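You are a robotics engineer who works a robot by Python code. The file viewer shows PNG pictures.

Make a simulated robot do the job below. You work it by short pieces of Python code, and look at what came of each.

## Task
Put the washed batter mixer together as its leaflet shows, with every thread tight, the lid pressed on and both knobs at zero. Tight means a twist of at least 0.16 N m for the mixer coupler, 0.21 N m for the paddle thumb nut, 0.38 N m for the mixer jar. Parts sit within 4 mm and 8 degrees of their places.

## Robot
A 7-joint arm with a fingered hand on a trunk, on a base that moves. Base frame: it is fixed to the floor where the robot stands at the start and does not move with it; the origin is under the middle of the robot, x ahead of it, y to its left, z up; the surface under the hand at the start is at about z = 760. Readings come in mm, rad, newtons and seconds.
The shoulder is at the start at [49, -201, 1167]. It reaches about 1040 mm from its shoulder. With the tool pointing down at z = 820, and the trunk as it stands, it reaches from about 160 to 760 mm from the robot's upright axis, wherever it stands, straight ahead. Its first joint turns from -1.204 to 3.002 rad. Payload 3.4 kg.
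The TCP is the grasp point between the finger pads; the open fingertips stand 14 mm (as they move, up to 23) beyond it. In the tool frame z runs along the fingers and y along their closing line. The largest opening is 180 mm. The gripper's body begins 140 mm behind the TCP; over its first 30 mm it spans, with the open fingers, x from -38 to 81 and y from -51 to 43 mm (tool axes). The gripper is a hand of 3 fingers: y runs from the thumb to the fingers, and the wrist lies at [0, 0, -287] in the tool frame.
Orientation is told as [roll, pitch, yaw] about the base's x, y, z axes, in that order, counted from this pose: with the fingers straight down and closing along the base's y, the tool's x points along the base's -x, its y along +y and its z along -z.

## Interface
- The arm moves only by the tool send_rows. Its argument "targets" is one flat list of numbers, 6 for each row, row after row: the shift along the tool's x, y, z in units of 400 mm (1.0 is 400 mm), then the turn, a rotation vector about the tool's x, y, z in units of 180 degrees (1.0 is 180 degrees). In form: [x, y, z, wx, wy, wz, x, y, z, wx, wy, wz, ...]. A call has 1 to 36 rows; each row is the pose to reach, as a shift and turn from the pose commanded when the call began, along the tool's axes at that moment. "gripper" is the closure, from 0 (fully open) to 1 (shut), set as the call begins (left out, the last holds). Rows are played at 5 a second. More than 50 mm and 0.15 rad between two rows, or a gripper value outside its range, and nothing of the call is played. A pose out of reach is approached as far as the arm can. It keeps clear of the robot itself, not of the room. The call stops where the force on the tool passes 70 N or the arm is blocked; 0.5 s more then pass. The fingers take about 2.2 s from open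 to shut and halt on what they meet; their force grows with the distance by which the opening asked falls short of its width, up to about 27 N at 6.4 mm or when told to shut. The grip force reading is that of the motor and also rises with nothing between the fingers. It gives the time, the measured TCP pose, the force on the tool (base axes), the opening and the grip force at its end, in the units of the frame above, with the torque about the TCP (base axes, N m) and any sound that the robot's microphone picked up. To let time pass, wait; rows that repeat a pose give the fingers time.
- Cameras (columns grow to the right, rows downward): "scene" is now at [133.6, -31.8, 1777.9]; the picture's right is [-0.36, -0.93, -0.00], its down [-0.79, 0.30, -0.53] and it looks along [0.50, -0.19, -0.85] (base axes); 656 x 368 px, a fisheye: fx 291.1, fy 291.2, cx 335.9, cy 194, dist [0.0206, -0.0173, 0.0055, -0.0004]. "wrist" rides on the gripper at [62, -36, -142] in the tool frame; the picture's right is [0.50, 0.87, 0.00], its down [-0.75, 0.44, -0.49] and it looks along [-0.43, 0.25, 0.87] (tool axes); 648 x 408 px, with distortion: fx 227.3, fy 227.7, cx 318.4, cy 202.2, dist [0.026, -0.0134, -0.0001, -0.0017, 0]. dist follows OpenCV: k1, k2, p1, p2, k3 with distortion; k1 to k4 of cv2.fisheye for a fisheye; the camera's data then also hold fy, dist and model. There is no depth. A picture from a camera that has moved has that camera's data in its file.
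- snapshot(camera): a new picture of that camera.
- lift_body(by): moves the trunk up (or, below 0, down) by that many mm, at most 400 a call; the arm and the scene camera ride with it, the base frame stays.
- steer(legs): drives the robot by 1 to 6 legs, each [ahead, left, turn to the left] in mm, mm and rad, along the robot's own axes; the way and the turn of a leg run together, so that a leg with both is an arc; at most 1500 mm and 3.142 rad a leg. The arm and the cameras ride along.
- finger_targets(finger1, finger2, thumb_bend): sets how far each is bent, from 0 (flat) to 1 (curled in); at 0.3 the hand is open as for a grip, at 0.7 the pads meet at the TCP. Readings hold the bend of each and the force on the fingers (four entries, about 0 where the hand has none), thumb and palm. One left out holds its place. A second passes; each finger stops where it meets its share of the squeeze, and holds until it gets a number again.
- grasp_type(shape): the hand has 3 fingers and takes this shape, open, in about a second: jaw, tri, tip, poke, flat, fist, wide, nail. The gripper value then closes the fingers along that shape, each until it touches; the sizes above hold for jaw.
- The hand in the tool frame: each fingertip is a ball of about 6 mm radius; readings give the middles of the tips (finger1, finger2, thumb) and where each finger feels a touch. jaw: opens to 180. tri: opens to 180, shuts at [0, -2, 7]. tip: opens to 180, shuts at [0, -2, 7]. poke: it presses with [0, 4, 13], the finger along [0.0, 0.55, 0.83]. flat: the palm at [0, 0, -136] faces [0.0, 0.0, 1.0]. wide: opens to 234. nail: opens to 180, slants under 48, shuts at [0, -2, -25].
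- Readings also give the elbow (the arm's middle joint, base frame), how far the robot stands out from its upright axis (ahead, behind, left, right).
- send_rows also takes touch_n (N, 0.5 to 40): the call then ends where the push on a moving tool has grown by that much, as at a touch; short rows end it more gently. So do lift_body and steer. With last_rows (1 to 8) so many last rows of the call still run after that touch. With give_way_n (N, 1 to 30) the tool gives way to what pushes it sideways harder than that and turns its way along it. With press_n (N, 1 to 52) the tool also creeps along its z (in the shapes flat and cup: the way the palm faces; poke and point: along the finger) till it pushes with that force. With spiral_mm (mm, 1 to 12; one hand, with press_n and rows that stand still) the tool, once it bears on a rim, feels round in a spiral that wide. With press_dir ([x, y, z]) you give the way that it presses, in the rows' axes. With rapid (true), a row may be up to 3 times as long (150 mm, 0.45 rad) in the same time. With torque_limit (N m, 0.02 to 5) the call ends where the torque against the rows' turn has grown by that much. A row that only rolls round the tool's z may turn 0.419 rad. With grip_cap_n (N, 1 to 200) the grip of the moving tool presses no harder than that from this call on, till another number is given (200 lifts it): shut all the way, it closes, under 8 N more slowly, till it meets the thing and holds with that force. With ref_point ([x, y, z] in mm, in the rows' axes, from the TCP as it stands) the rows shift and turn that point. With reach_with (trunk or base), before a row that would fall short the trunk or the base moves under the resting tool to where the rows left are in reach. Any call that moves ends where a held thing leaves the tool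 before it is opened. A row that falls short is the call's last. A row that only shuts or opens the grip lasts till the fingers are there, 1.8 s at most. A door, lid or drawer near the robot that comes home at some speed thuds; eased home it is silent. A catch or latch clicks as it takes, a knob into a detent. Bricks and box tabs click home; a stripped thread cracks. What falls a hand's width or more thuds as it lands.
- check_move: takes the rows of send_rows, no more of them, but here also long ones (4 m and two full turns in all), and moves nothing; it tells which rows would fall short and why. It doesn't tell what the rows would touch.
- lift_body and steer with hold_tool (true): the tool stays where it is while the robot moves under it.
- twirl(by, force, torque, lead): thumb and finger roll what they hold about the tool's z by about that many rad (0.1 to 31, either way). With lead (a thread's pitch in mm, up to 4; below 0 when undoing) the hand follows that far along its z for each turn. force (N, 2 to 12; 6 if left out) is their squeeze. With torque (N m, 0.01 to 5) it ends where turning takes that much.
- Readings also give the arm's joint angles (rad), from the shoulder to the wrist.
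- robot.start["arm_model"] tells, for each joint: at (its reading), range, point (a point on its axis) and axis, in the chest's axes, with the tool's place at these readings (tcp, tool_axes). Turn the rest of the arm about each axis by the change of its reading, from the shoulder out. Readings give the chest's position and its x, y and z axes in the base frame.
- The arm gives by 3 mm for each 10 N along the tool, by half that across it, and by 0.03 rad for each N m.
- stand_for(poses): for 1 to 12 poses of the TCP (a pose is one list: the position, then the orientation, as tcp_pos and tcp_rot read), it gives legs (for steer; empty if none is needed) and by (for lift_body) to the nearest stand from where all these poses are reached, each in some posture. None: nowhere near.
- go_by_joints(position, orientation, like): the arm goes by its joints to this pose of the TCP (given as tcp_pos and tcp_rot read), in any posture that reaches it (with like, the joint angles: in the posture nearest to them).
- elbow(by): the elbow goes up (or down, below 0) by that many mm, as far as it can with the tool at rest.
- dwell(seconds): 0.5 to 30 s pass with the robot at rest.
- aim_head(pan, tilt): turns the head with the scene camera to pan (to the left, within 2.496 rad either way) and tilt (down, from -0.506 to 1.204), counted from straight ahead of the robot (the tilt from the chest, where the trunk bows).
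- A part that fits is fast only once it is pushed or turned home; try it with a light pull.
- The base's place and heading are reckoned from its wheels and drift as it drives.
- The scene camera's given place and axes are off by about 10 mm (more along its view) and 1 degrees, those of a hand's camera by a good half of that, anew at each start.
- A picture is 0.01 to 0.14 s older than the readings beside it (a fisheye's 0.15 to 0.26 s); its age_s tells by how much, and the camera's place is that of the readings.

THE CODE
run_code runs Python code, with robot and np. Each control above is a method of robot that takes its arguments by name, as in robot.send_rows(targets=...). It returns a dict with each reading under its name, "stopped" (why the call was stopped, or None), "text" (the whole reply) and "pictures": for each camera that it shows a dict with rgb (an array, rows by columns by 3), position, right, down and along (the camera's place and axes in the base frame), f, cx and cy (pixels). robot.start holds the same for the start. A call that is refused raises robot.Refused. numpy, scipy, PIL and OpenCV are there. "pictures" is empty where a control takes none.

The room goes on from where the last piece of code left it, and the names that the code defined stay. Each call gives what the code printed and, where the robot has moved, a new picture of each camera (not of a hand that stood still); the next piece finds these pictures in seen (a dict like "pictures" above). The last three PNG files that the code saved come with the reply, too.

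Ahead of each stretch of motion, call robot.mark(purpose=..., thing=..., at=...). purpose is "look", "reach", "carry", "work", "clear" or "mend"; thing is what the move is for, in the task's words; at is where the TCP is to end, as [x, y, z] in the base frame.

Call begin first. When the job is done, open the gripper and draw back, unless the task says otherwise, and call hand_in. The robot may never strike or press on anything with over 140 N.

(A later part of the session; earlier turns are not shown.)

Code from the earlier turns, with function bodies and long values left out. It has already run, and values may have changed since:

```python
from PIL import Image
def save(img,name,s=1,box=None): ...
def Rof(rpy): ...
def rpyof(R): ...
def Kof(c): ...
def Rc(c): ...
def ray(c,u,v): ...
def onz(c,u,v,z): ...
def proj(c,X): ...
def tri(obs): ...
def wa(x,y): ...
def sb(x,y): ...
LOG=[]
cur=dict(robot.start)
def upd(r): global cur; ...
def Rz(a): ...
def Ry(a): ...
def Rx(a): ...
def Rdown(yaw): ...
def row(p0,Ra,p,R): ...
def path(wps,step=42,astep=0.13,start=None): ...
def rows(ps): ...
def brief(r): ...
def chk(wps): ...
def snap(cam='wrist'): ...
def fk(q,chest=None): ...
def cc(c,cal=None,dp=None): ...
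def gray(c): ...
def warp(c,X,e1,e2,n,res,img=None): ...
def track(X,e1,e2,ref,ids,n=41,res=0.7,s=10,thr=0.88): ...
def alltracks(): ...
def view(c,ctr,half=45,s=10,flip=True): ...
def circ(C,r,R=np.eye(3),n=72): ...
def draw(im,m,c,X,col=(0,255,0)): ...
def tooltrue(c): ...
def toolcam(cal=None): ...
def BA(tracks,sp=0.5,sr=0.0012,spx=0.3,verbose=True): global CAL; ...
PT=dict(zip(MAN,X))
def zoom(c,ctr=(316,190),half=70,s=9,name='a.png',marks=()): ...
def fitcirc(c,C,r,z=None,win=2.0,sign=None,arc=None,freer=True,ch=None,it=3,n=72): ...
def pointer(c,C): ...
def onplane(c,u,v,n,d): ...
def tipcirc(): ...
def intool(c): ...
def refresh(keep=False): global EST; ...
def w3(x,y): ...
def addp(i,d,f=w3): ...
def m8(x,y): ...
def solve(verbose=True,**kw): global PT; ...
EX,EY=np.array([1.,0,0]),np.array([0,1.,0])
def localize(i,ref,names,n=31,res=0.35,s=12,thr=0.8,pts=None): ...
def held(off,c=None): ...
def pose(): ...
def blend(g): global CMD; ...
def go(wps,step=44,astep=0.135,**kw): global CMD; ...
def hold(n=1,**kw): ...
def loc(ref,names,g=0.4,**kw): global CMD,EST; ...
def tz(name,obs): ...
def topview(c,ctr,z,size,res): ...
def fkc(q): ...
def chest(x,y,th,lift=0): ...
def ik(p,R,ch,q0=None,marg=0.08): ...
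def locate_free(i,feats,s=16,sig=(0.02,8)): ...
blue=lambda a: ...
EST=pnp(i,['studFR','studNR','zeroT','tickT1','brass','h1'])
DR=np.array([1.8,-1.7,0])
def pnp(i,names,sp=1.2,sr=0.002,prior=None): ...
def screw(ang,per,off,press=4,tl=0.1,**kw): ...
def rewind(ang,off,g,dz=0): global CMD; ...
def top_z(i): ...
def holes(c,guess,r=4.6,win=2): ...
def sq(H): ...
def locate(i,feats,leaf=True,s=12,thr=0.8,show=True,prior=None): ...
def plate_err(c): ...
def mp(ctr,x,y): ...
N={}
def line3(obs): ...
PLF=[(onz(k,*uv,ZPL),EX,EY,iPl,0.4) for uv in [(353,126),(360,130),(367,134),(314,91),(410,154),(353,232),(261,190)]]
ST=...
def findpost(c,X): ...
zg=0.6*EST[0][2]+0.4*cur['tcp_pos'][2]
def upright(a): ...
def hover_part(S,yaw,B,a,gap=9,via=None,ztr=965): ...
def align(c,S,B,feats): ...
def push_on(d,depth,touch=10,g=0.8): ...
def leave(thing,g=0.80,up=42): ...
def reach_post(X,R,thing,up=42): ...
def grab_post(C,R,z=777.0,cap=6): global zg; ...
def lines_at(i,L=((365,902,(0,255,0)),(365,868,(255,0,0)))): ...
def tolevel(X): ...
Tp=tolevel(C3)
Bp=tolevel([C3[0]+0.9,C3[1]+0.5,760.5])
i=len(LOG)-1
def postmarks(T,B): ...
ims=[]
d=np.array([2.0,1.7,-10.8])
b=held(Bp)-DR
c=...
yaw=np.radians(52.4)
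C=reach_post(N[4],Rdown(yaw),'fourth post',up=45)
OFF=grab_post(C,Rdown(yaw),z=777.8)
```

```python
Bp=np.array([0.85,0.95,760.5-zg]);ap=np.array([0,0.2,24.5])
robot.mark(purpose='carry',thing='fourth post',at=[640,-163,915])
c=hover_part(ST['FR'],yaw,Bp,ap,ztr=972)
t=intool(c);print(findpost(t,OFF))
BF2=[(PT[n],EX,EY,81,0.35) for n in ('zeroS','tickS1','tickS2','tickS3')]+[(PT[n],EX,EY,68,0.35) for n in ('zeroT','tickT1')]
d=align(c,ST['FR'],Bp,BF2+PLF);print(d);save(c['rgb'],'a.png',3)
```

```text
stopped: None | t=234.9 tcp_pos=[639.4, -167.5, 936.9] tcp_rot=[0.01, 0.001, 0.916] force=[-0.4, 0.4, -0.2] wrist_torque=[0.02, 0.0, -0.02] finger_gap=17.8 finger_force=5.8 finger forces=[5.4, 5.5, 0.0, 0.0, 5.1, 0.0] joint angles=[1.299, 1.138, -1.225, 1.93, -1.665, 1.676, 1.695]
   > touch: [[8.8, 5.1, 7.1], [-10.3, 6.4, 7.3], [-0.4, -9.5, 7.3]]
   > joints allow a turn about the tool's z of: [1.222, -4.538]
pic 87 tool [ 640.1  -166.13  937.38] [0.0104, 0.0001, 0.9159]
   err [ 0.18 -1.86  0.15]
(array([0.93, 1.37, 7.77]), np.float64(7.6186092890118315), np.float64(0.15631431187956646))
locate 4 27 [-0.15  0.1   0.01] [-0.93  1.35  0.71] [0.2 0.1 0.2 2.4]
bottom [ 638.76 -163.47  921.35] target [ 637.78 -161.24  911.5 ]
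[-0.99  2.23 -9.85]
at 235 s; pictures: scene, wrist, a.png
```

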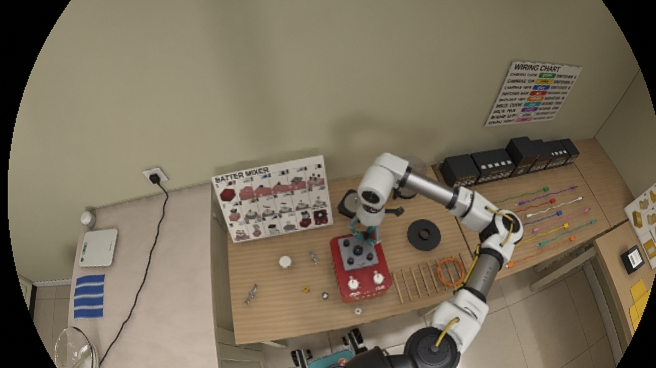

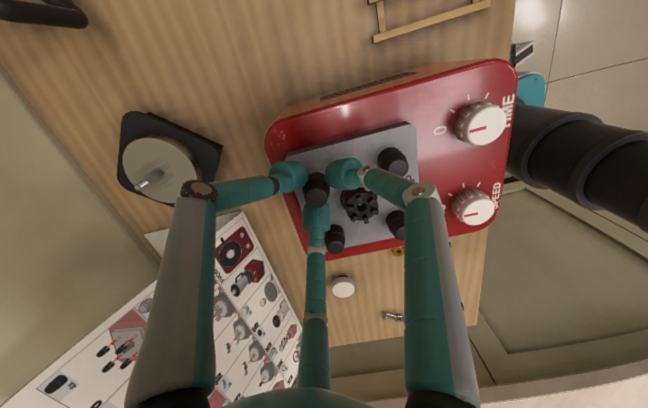

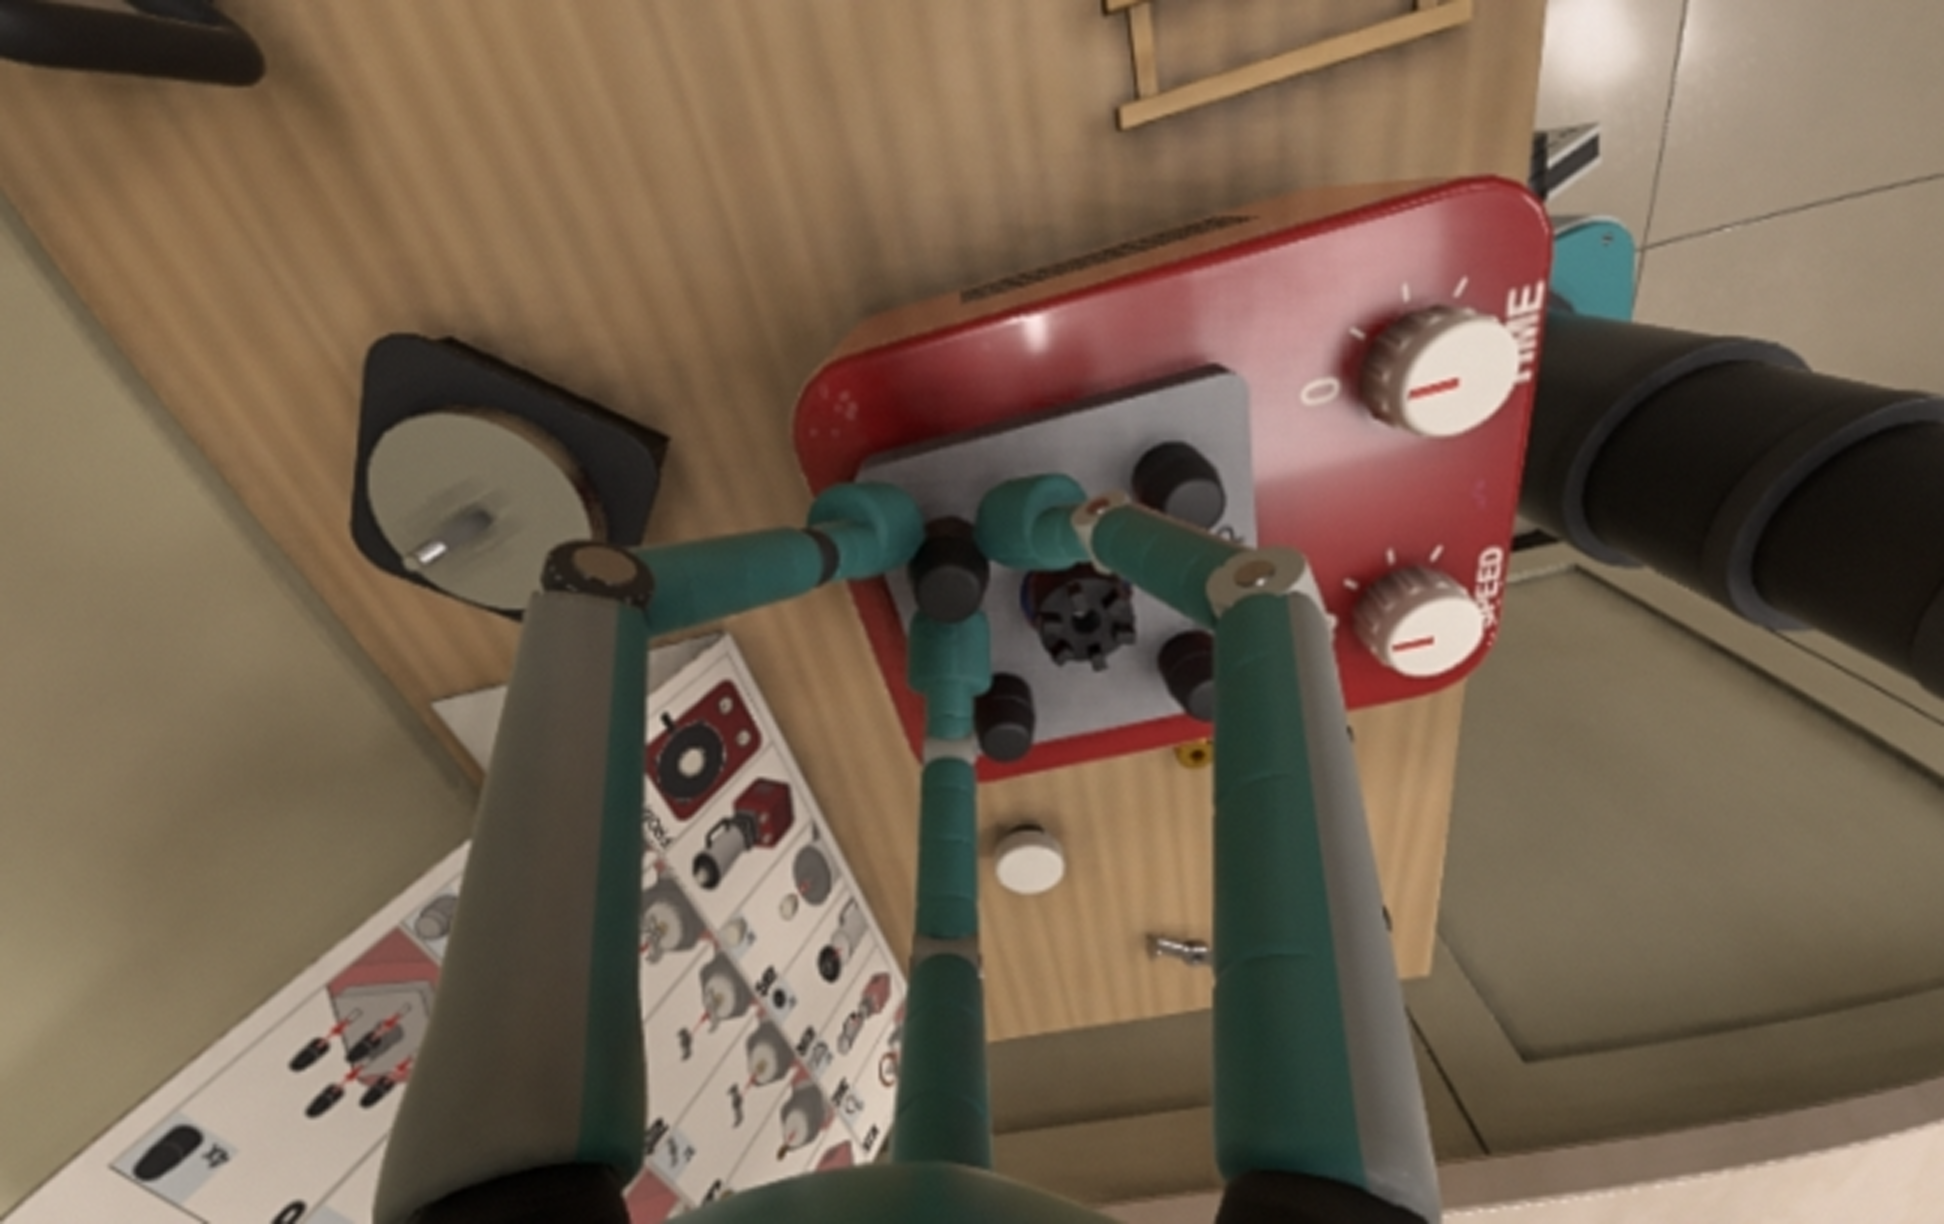

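```python
es=[]
for n in ('NR','FL'):
    C,r_,e=findpost(c,[*ST[n][:2],922.8]);print(n,C-ST[n],r_,e);es.append((C-ST[n])[:2])
d[:2]+=0.6*np.mean(es,0);print(d)
robot.mark(purpose='work',thing='fourth post',at=[639,-163,914])
c=push_on(d,17.5,touch=9,g=0.75);b=held(Bp)-DR;print(b)
if 'snap' not in cur['text'] and b[2]<902:
    c=hold(4,press_n=9,grip_cap_n=12);print(held(Bp)-DR)
tipcirc();zoom(c,(316,190),50,12)
```

```text
NR [-0.65  1.03 11.3 ] 7.155050066288662 0.15063355640877124
FL [-0.1   1.68 11.3 ] 7.295712420266364 0.28362355124188154
[-1.21  3.04 -9.85]
stopped: stopped in row 10: the force on the tool changed by as much as was asked; the commanded pose now lies on the row's line, as far along as the tool got | t=237.7 tcp_pos=[639.3, -163.3, 915.1] tcp_rot=[0.01, 0.001, 0.916] force=[-1.1, -0.3, 3.2] wrist_torque=[-0.01, 0.02, 0.01] finger_gap=18.4 finger_force=5.7 finger forces=[6.6, 6.3, 0.0, 0.0, 5.3, 0.0] joint angles=[1.262, 1.133, -1.237, 1.925, -1.696, 1.635, 1.695]
   > touch: [[9.4, 5.0, 6.9], [-10.2, 6.8, 6.9], [0.1, -9.7, 6.9]]
   > joints allow a turn about the tool's z of: [1.222, -4.538]
   > heard: snap
   > stopped in row 10: the force on the tool changed by as much as was asked; the commanded pose now lies on the row's line, as far along as the tool got
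pic 88 tool [ 639.1  -162.56  915.02] [0.0092, 0.0003, 0.9161]
   err [0.02 0.08 5.09]
[ 636.94 -159.52  898.29]
tips [[13.0, 8.7, 7.1], [-14.3, 8.1, 7.2], [-0.4, -14.2, 7.6]] centre [-0.49  1.22] r 15.424808250734332
at 238 s; pictures: scene, wrist, a.png
```

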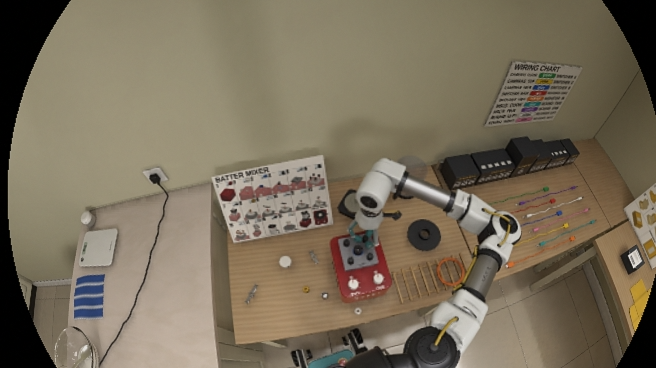

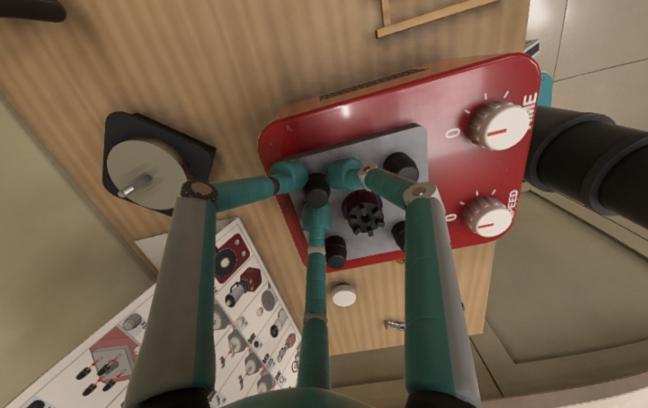

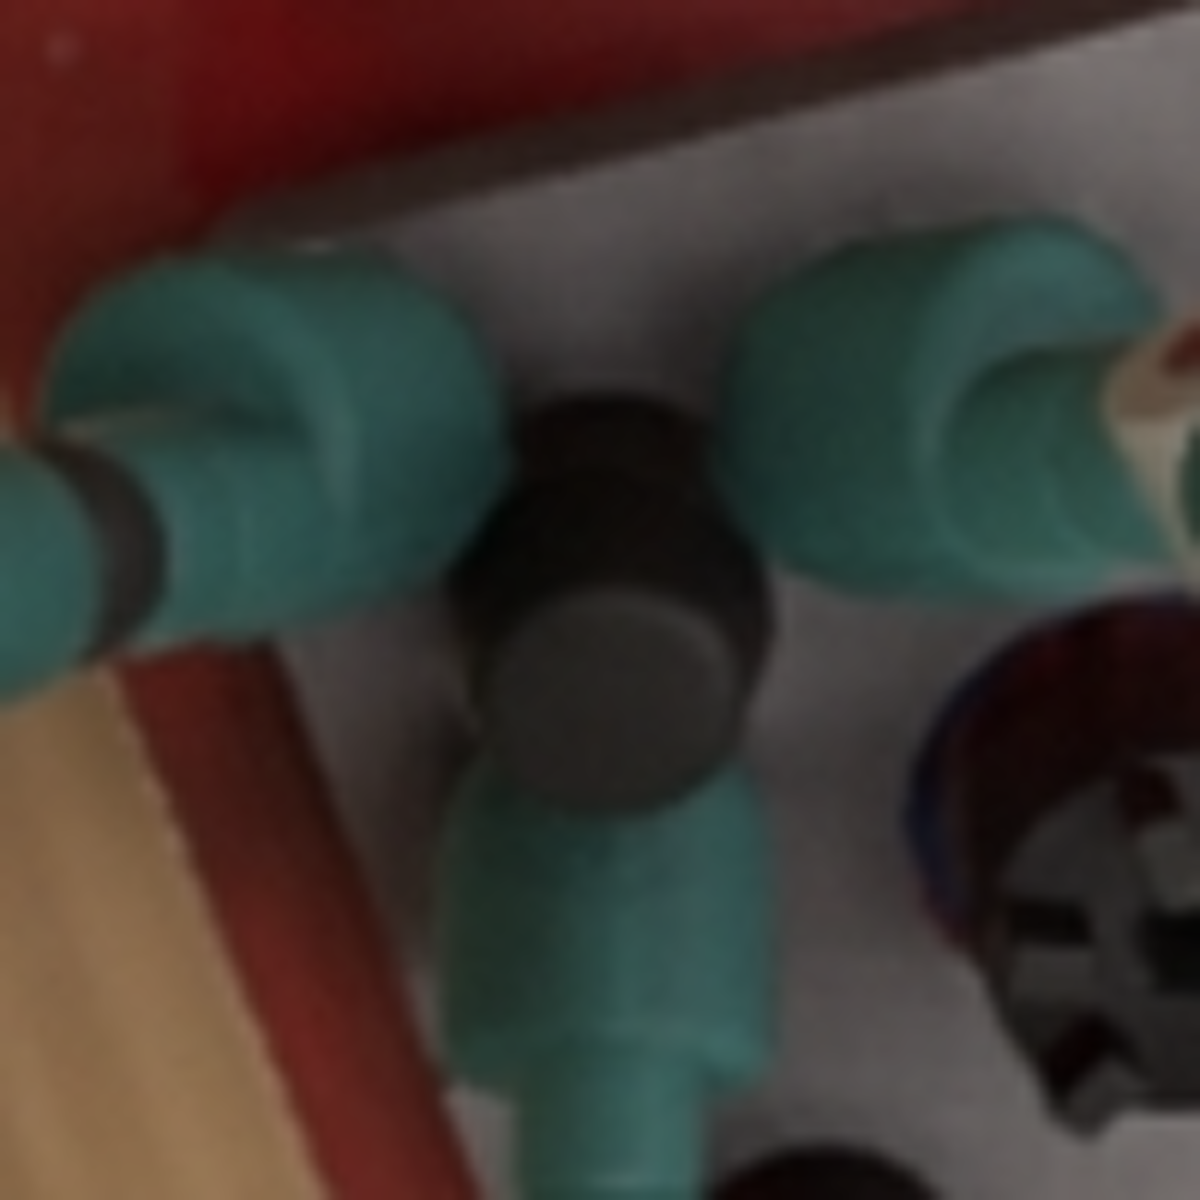

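```python
k=cc(LOG[81]);k2=cc(LOG[87]);k3=cc(LOG[36]);k4=cc(LOG[4])
print(tri([(k,*w3(543,181)),(k2,*w3(670,439)),(k4,*wa(1526,1191)),(k3,*w3(1019,708))]))
print(tri([(k4,*wa(1261,986)),(k3,*w3(1173,727)),(cc(LOG[54]),*w3(773,979))]))
for i in (81,87,36,4,22):
    print(i,fitcirc(LOG[i],[847.5,-157.5,814.2],41,sign=-1,win=3))
def rsq(C,h,r,a,z):
    P_=[]
    for q in range(4):
        for t in np.linspace(0,np.pi/2,8):
            P_.append(Rz(a+q*np.pi/2)@np.array([h-r+r*np.cos(t),h-r+r*np.sin(t),0])+[C[0],C[1],z])
    return np.array(P_+[P_[0]])
def jbmarks(C,a,z0=760.5): return [rsq(C,48,0.1,a,z0),rsq(C,54,16,a,z0+37),rsq(C,54,16,a,z0+31),circ([C[0],C[1],z0+53.7],41),circ([C[0],C[1],z0+37],41),circ([C[0],C[1],z0+92],4)]
def multi(lst,marks,half=70,s=6,gam=0.6):
    ims=[]
    for i,X in lst:
        k=cc(LOG[i]);k['rgb']=np.clip((k['rgb']/255.)**gam*255,0,255).astype(np.uint8);im,m,_=view(k,proj(k,X)[0],half,s)
        for q in marks: draw(im,m,k,q)
        ims.append(im)
    while len(ims)%2: ims.append(ims[0]*0)
    Image.fromarray(np.vstack([np.hstack(ims[j:j+2]) for j in range(0,len(ims),2)])).save('a.png')
JC=np.array([847.5,-157.5,800])
multi([(i,JC) for i in (81,87,4,54)],jbmarks(JC,np.radians(52)))
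```

```text
(array([ 776.3 , -168.7 ,  764.18]), [array([ 0.3, -0.2]), array([-0.6,  0.5]), array([-0.5,  0.4]), array([-0.1, -0.7])])
(array([ 884.14, -101.79,  696.82]), [array([8.7, 0.1]), array([-8.6,  0.5]), array([0.2, 5.2])])
81 (array([ 845.45, -155.81,  814.2 ]), np.float64(45.41604052198367), np.float64(0.12945838581781027))
87 (array([ 844.86, -157.37,  814.2 ]), np.float64(45.24661014397981), np.float64(0.1938862976356965))
36 (array([ 846.15, -156.39,  814.2 ]), np.float64(45.86516935083167), np.float64(0.21007177757035095))
4 (array([ 842.61, -158.36,  814.2 ]), np.float64(42.02877329530775), np.float64(1.0201469551711022))
22 (array([ 845.12, -156.07,  814.2 ]), np.float64(45.27096904859178), np.float64(0.19218741540555467))
at 238 s; pictures: a.png
```

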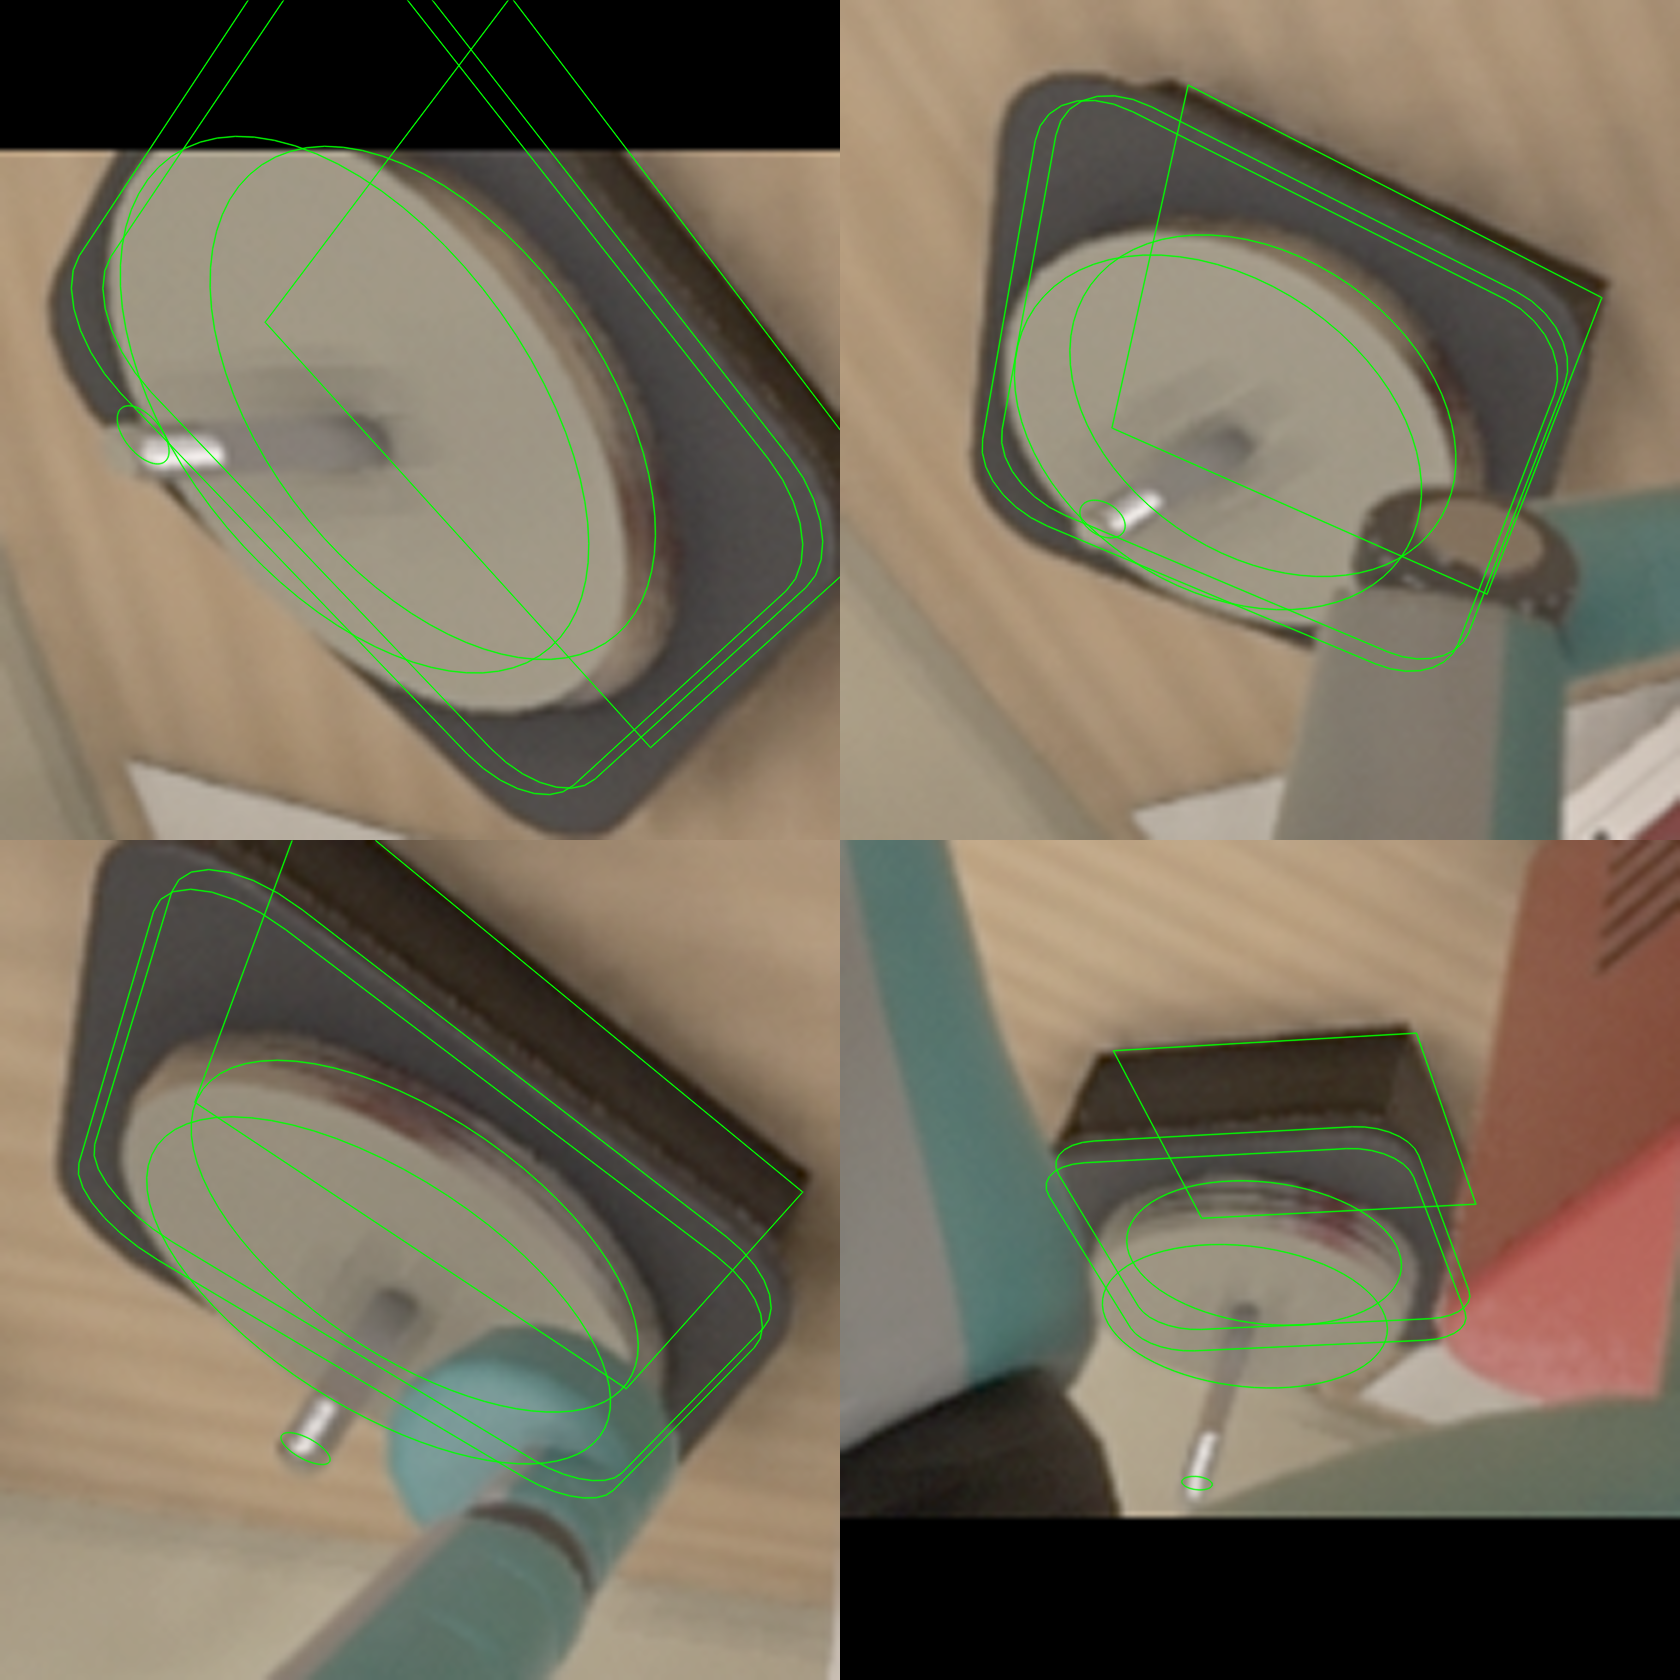

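```python
leave('fourth post',g=0.82)
JC=np.array([845.8,-156.5,814.2]);yaw=np.radians(52.4);p,Rn=pose()
robot.mark(purpose='reach',thing='jar base',at=[JC[0],JC[1],813.5])
c=go([(p+[0,0,42],Rn,21)])
iPo=len(LOG)-1
c=go([([790,-160,950],Rdown(yaw)),([JC[0],JC[1],905],Rdown(yaw)),([JC[0],JC[1],865],Rdown(yaw),20)],gripper=0.37,grip_cap_n=200)
C,r_,e=fitcirc(c,JC,45.3,sign=-1,win=3);print(C,r_,e,cur['elbow'])
save(c['rgb'],'a.png',3)
```

```text
stopped: None | t=238.8 tcp_pos=[638.5, -163.1, 914.3] tcp_rot=[0.012, 0.001, 0.916] force=[-0.6, 0.2, 0.3] wrist_torque=[0.02, -0.05, -0.02] finger_gap=32.9 finger_force=0.2 finger forces=[0.1, 0.2, 0.0, 0.1, 0.0, 0.0] joint angles=[1.26, 1.134, -1.239, 1.925, -1.698, 1.634, 1.695]
   > mean force: [-0.4, 0.22, 1.49]
   > joints allow a turn about the tool's z of: [1.222, -4.538]
pic 89 tool [ 640.15 -164.97  914.27] [0.0075, 0.0, 0.917]
stopped: None | t=239.8 tcp_pos=[637.0, -164.4, 956.0] tcp_rot=[0.011, -0.002, 0.918] force=[0.4, -0.7, -0.4] wrist_torque=[0.0, 0.02, 0.04] finger_gap=33.6 finger_force=0.1 finger forces=[0.1, 0.0, 0.0, 0.1, 0.1, 0.1] joint angles=[1.318, 1.133, -1.197, 1.939, -1.642, 1.716, 1.71]
   > joints allow a turn about the tool's z of: [1.222, -4.712]
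pic 90 tool [ 636.58 -164.15  956.48] [0.0084, -0.0013, 0.9168]
   err [-2.52 -1.59 -0.53]
stopped: None | t=241.8 tcp_pos=[848.9, -158.3, 864.3] tcp_rot=[0.005, 0.0, 0.915] force=[0.2, -0.1, 0.3] wrist_torque=[0.03, 0.01, -0.03] finger_gap=112.9 finger_force=0.0 finger forces=[0.1, 0.0, 0.0, 0.0, 0.0, 0.1] joint angles=[1.302, 0.782, -1.234, 1.103, -1.815, 1.574, 1.215]
   > joints allow a turn about the tool's z of: [1.745, -4.189]
pic 91 tool [ 848.45 -155.93  865.22] [0.0045, -0.0026, 0.9177]
   err [2.65 0.57 0.22]
[ 847.34 -156.69  814.2 ] 45.36824682737997 0.13089062569213988 [561.2, -376.4, 1161.8]
at 242 s; pictures: scene, wrist, a.png
```

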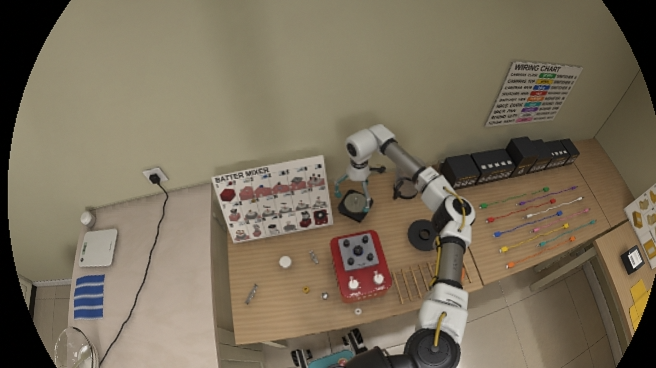

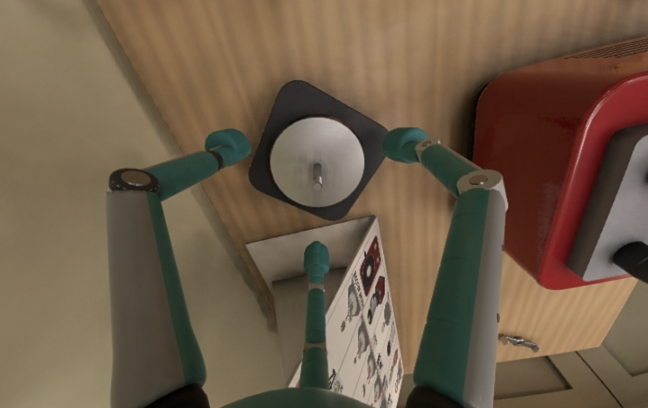

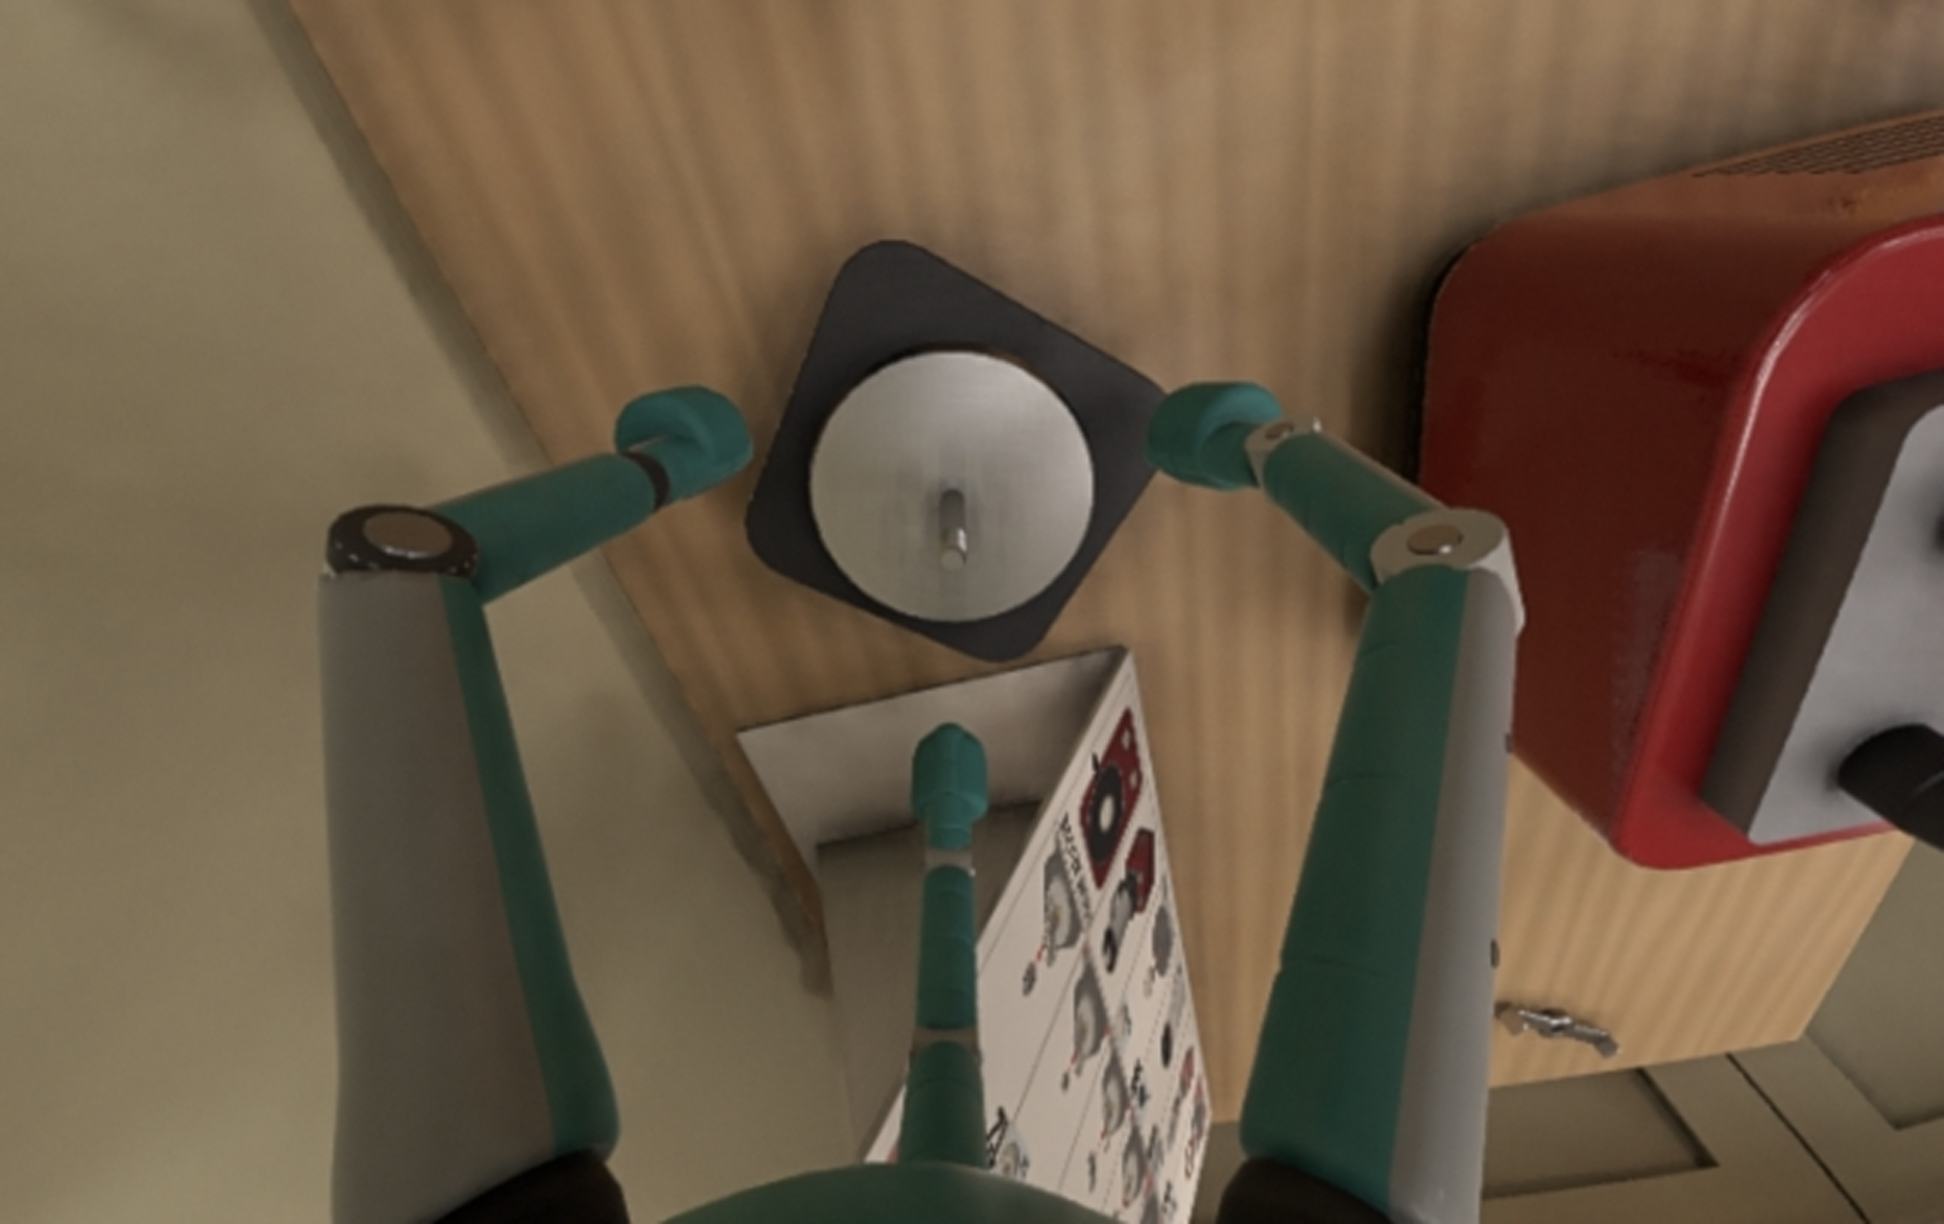

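```python
print(pose(), cur['tcp_pos'], cur['tcp_rot'])
```

```text
(array([ 846.73, -156.3 ,  865.08]), array([[-0.61, -0.79, -0.  ],
       [-0.79,  0.61,  0.  ],
       [-0.  ,  0.  , -1.  ]])) [848.9, -158.3, 864.3] [0.005, 0.0, 0.915]
at 242 s; pictures: none, as the robot has not moved
```

```python
print(C,EST[0],DR)
c=LOG[-1]
save(c['rgb'],'b.png',2)
zoom(c,ctr=tuple(proj(cc(c),np.array([847.3,-156.7,810]))[0]),half=110,s=5,marks=[circ([847.3,-156.7,814.2],45.35)])
s=snap('scene')
```

```text
[ 847.34 -156.69  814.2 ] [ 848.45 -155.93  865.22] [ 1.8 -1.7  0. ]
pic 92 scene
at 242 s; pictures: b.png, a.png
```

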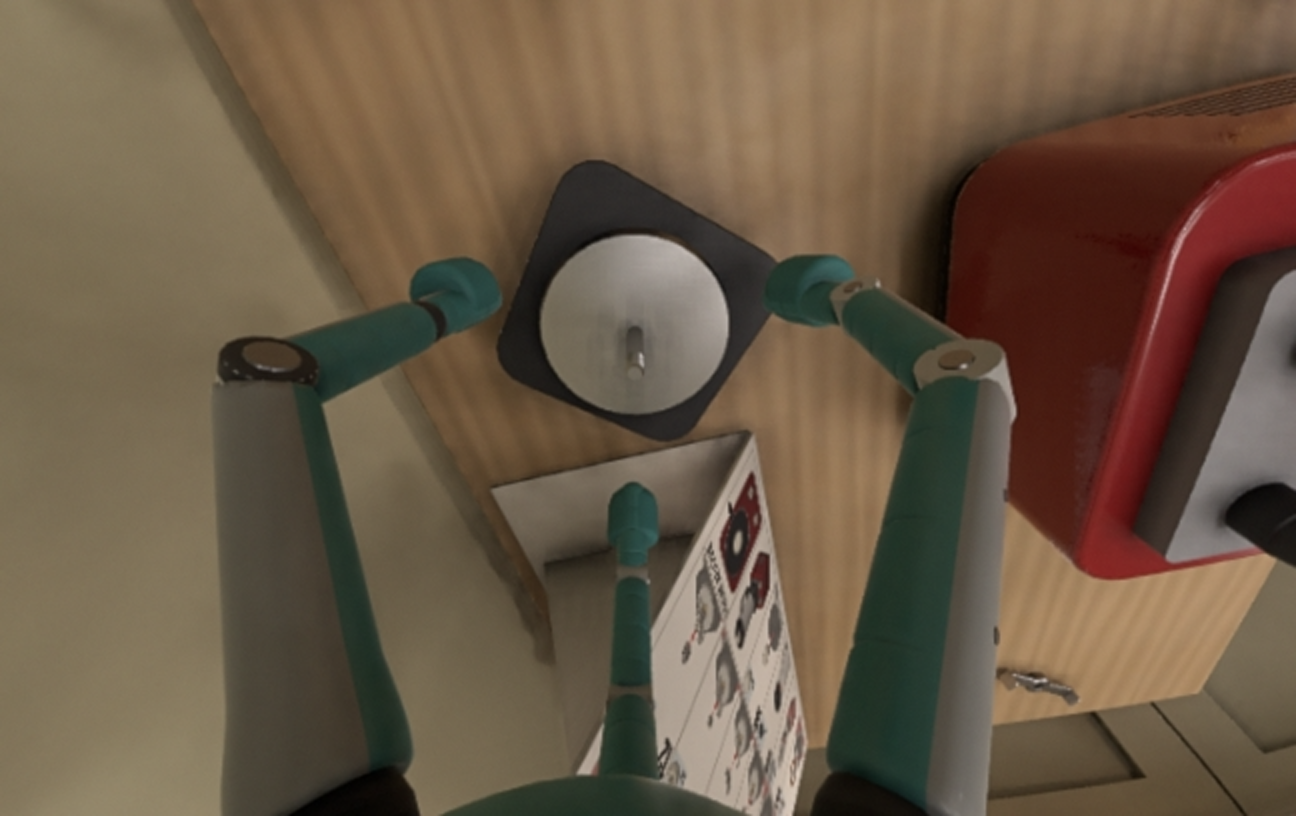

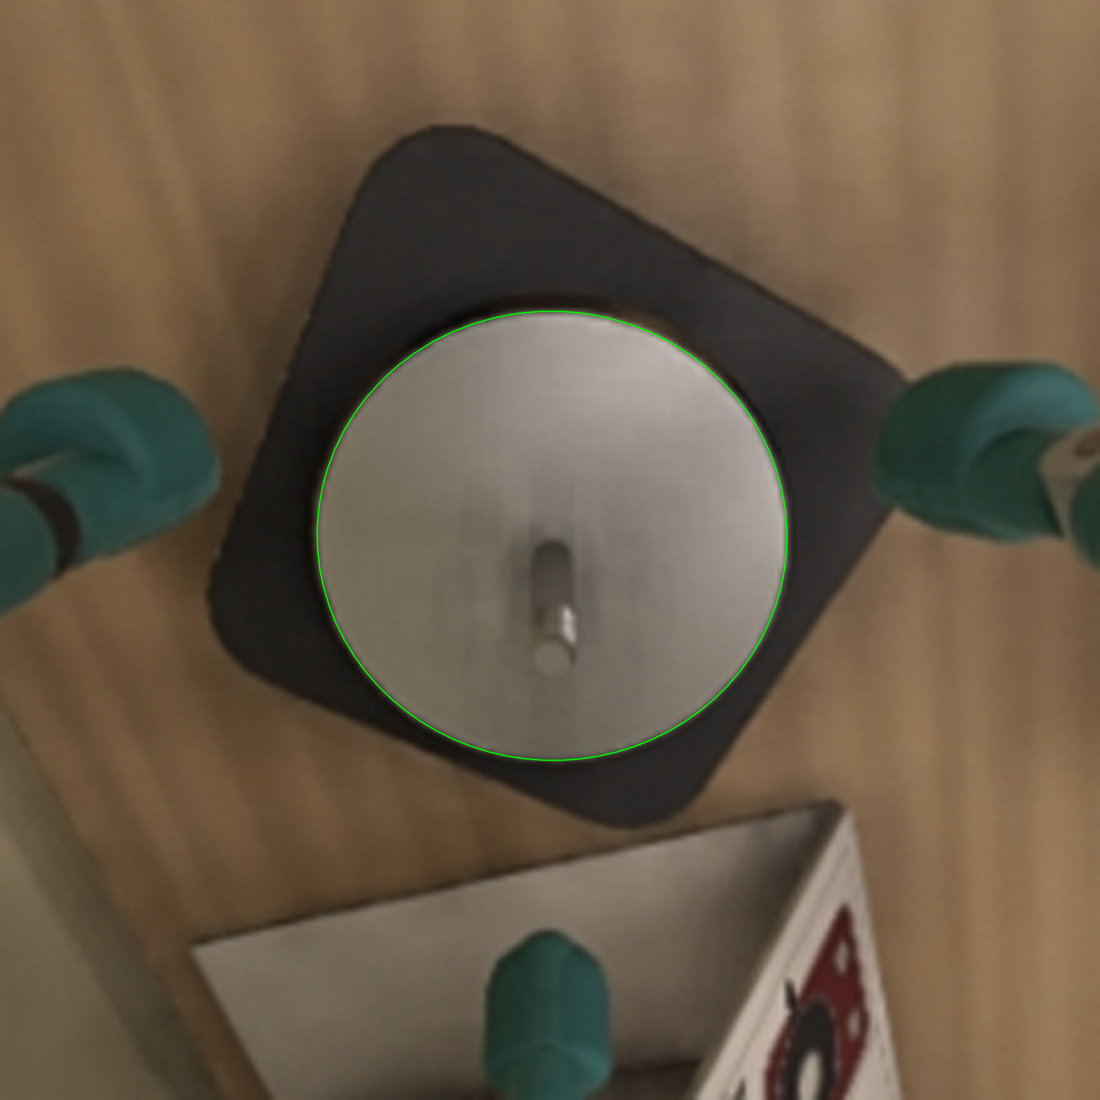

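```python
p,R=pose()
robot.mark(purpose='reach',thing='jar base',at=[847,-157,814])
c=go([(np.array([846.6,-156.8,826]),R,20),(np.array([846.6,-156.8,814.0]),R,6)],touch_n=4)
print(fitcirc(c,C,45.35,win=3))
tipcirc()
save(c['rgb'],'b.png',2)
```

```text
stopped: None | t=244.2 tcp_pos=[845.8, -159.3, 811.5] tcp_rot=[0.006, -0.005, 0.917] force=[-0.4, -0.1, 0.6] wrist_torque=[-0.01, -0.01, -0.04] finger_gap=112.9 finger_force=0.1 finger forces=[0.1, 0.1, 0.0, 0.1, 0.0, 0.0] joint angles=[1.234, 0.764, -1.246, 1.063, -1.833, 1.489, 1.197]
   > joints allow a turn about the tool's z of: [1.745, -4.189]
pic 93 tool [ 847.8  -157.57  812.31] [0.004, -0.0026, 0.9165]
   err [ 1.2  -0.77 -1.69]
(array([ 847.65, -158.  ,  814.2 ]), np.float64(44.90930298783089), np.float64(0.14781330015305721))
tips [[53.9, 31.0, 7.8], [-53.5, 31.3, 7.0], [-0.3, -62.3, 7.0]] centre [ 0.11 -0.15] r 62.15467283566782
at 244 s; pictures: scene, wrist, b.png
```

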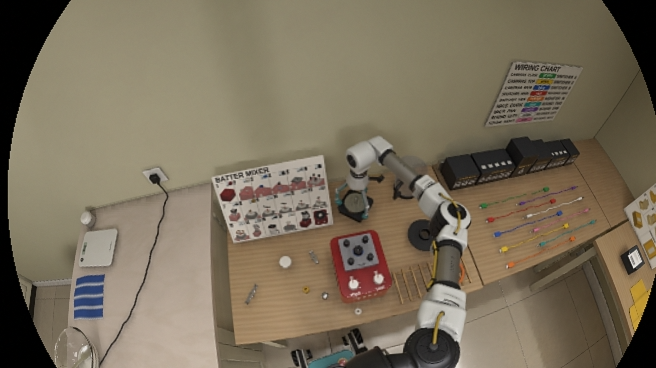

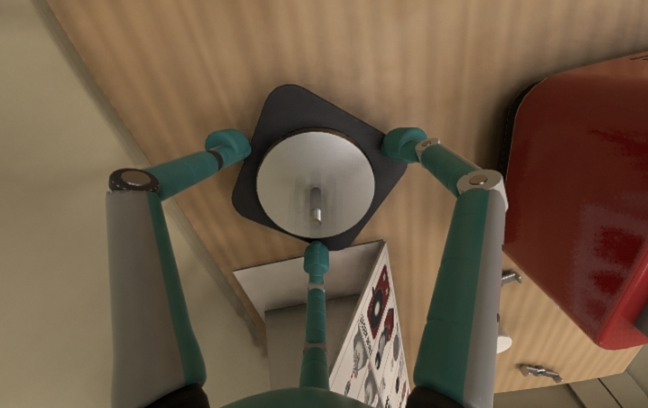

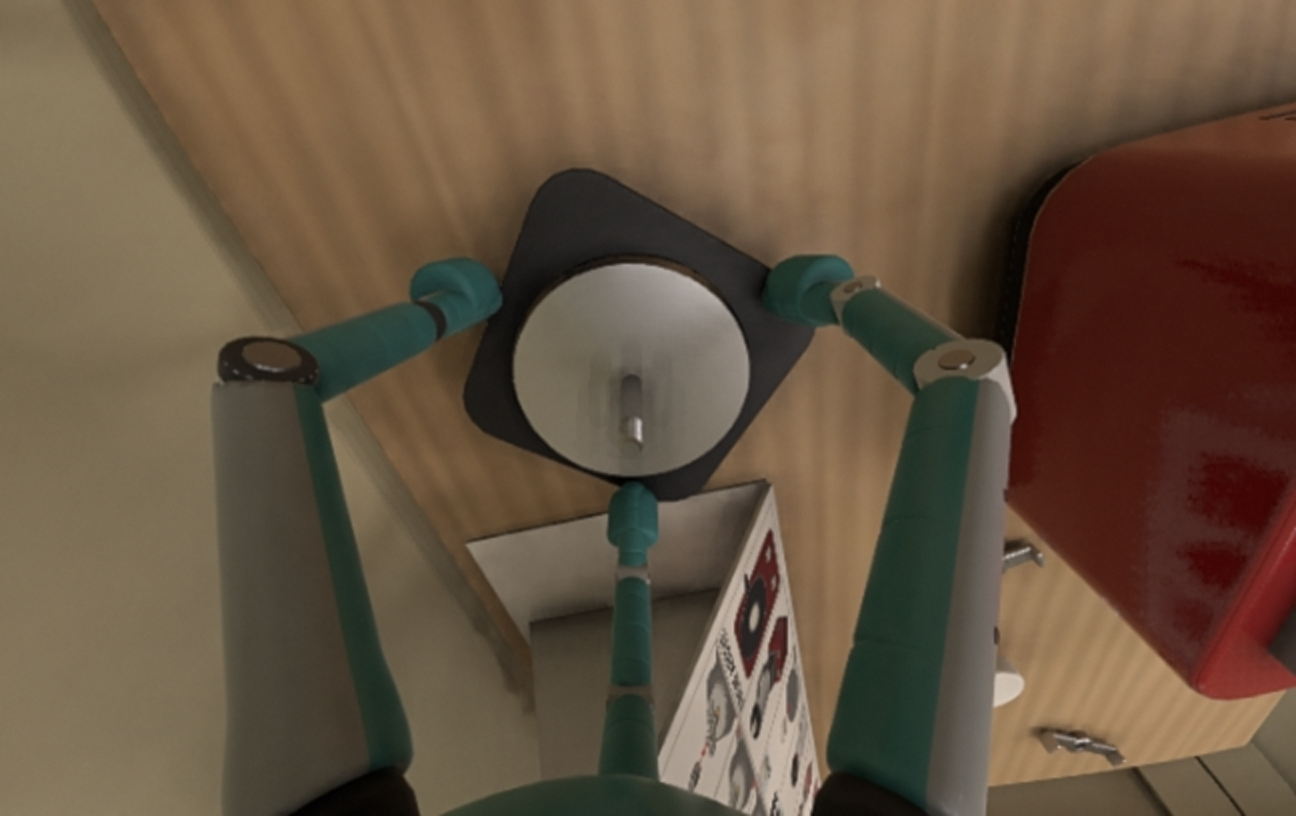

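```python
for i in (88,89,90,91,93):
    c=LOG[i]
    if c.get('cam')!='wrist': print(i,'scene');continue
    print(i,tooltrue(c)[0],proj(cc(c),C))
for z in (808,811,814,817):
    print(z,[np.round(np.r_[fitcirc(LOG[i],[847.4,-157,z],45.4,win=4)[0][:2],fitcirc(LOG[i],[847.4,-157,z],45.4,win=4)[1]],1).tolist() for i in (90,91,93) if LOG[i].get('cam')=='wrist'])
multi([(90,C),(93,C)],[rsq([847.5,-157.3],58,12,np.radians(52),798.5)],half=95,s=4)
```

```text
88 [ 639.1  -162.56  915.02] [[146.72 178.31]]
89 [ 640.15 -164.97  914.27] [[148.38 180.08]]
90 [ 636.58 -164.15  956.48] [[165.4  167.25]]
91 [ 848.45 -155.93  865.22] [[316.96 166.32]]
93 [ 847.8  -157.57  812.31] [[316.03 192.77]]
808 [[850.5, -157.5, 46.4], [847.7, -154.4, 46.7], [848.2, -154.9, 46.7]]
811 [[848.3, -158.4, 45.9], [847.5, -155.5, 46.1], [847.9, -156.4, 45.8]]
814 [[846.1, -159.2, 45.5], [847.4, -156.6, 45.4], [847.7, -157.9, 45.0]]
817 [[843.9, -160.0, 45.0], [847.2, -157.7, 44.8], [847.4, -159.4, 44.1]]
at 244 s; pictures: a.png
```

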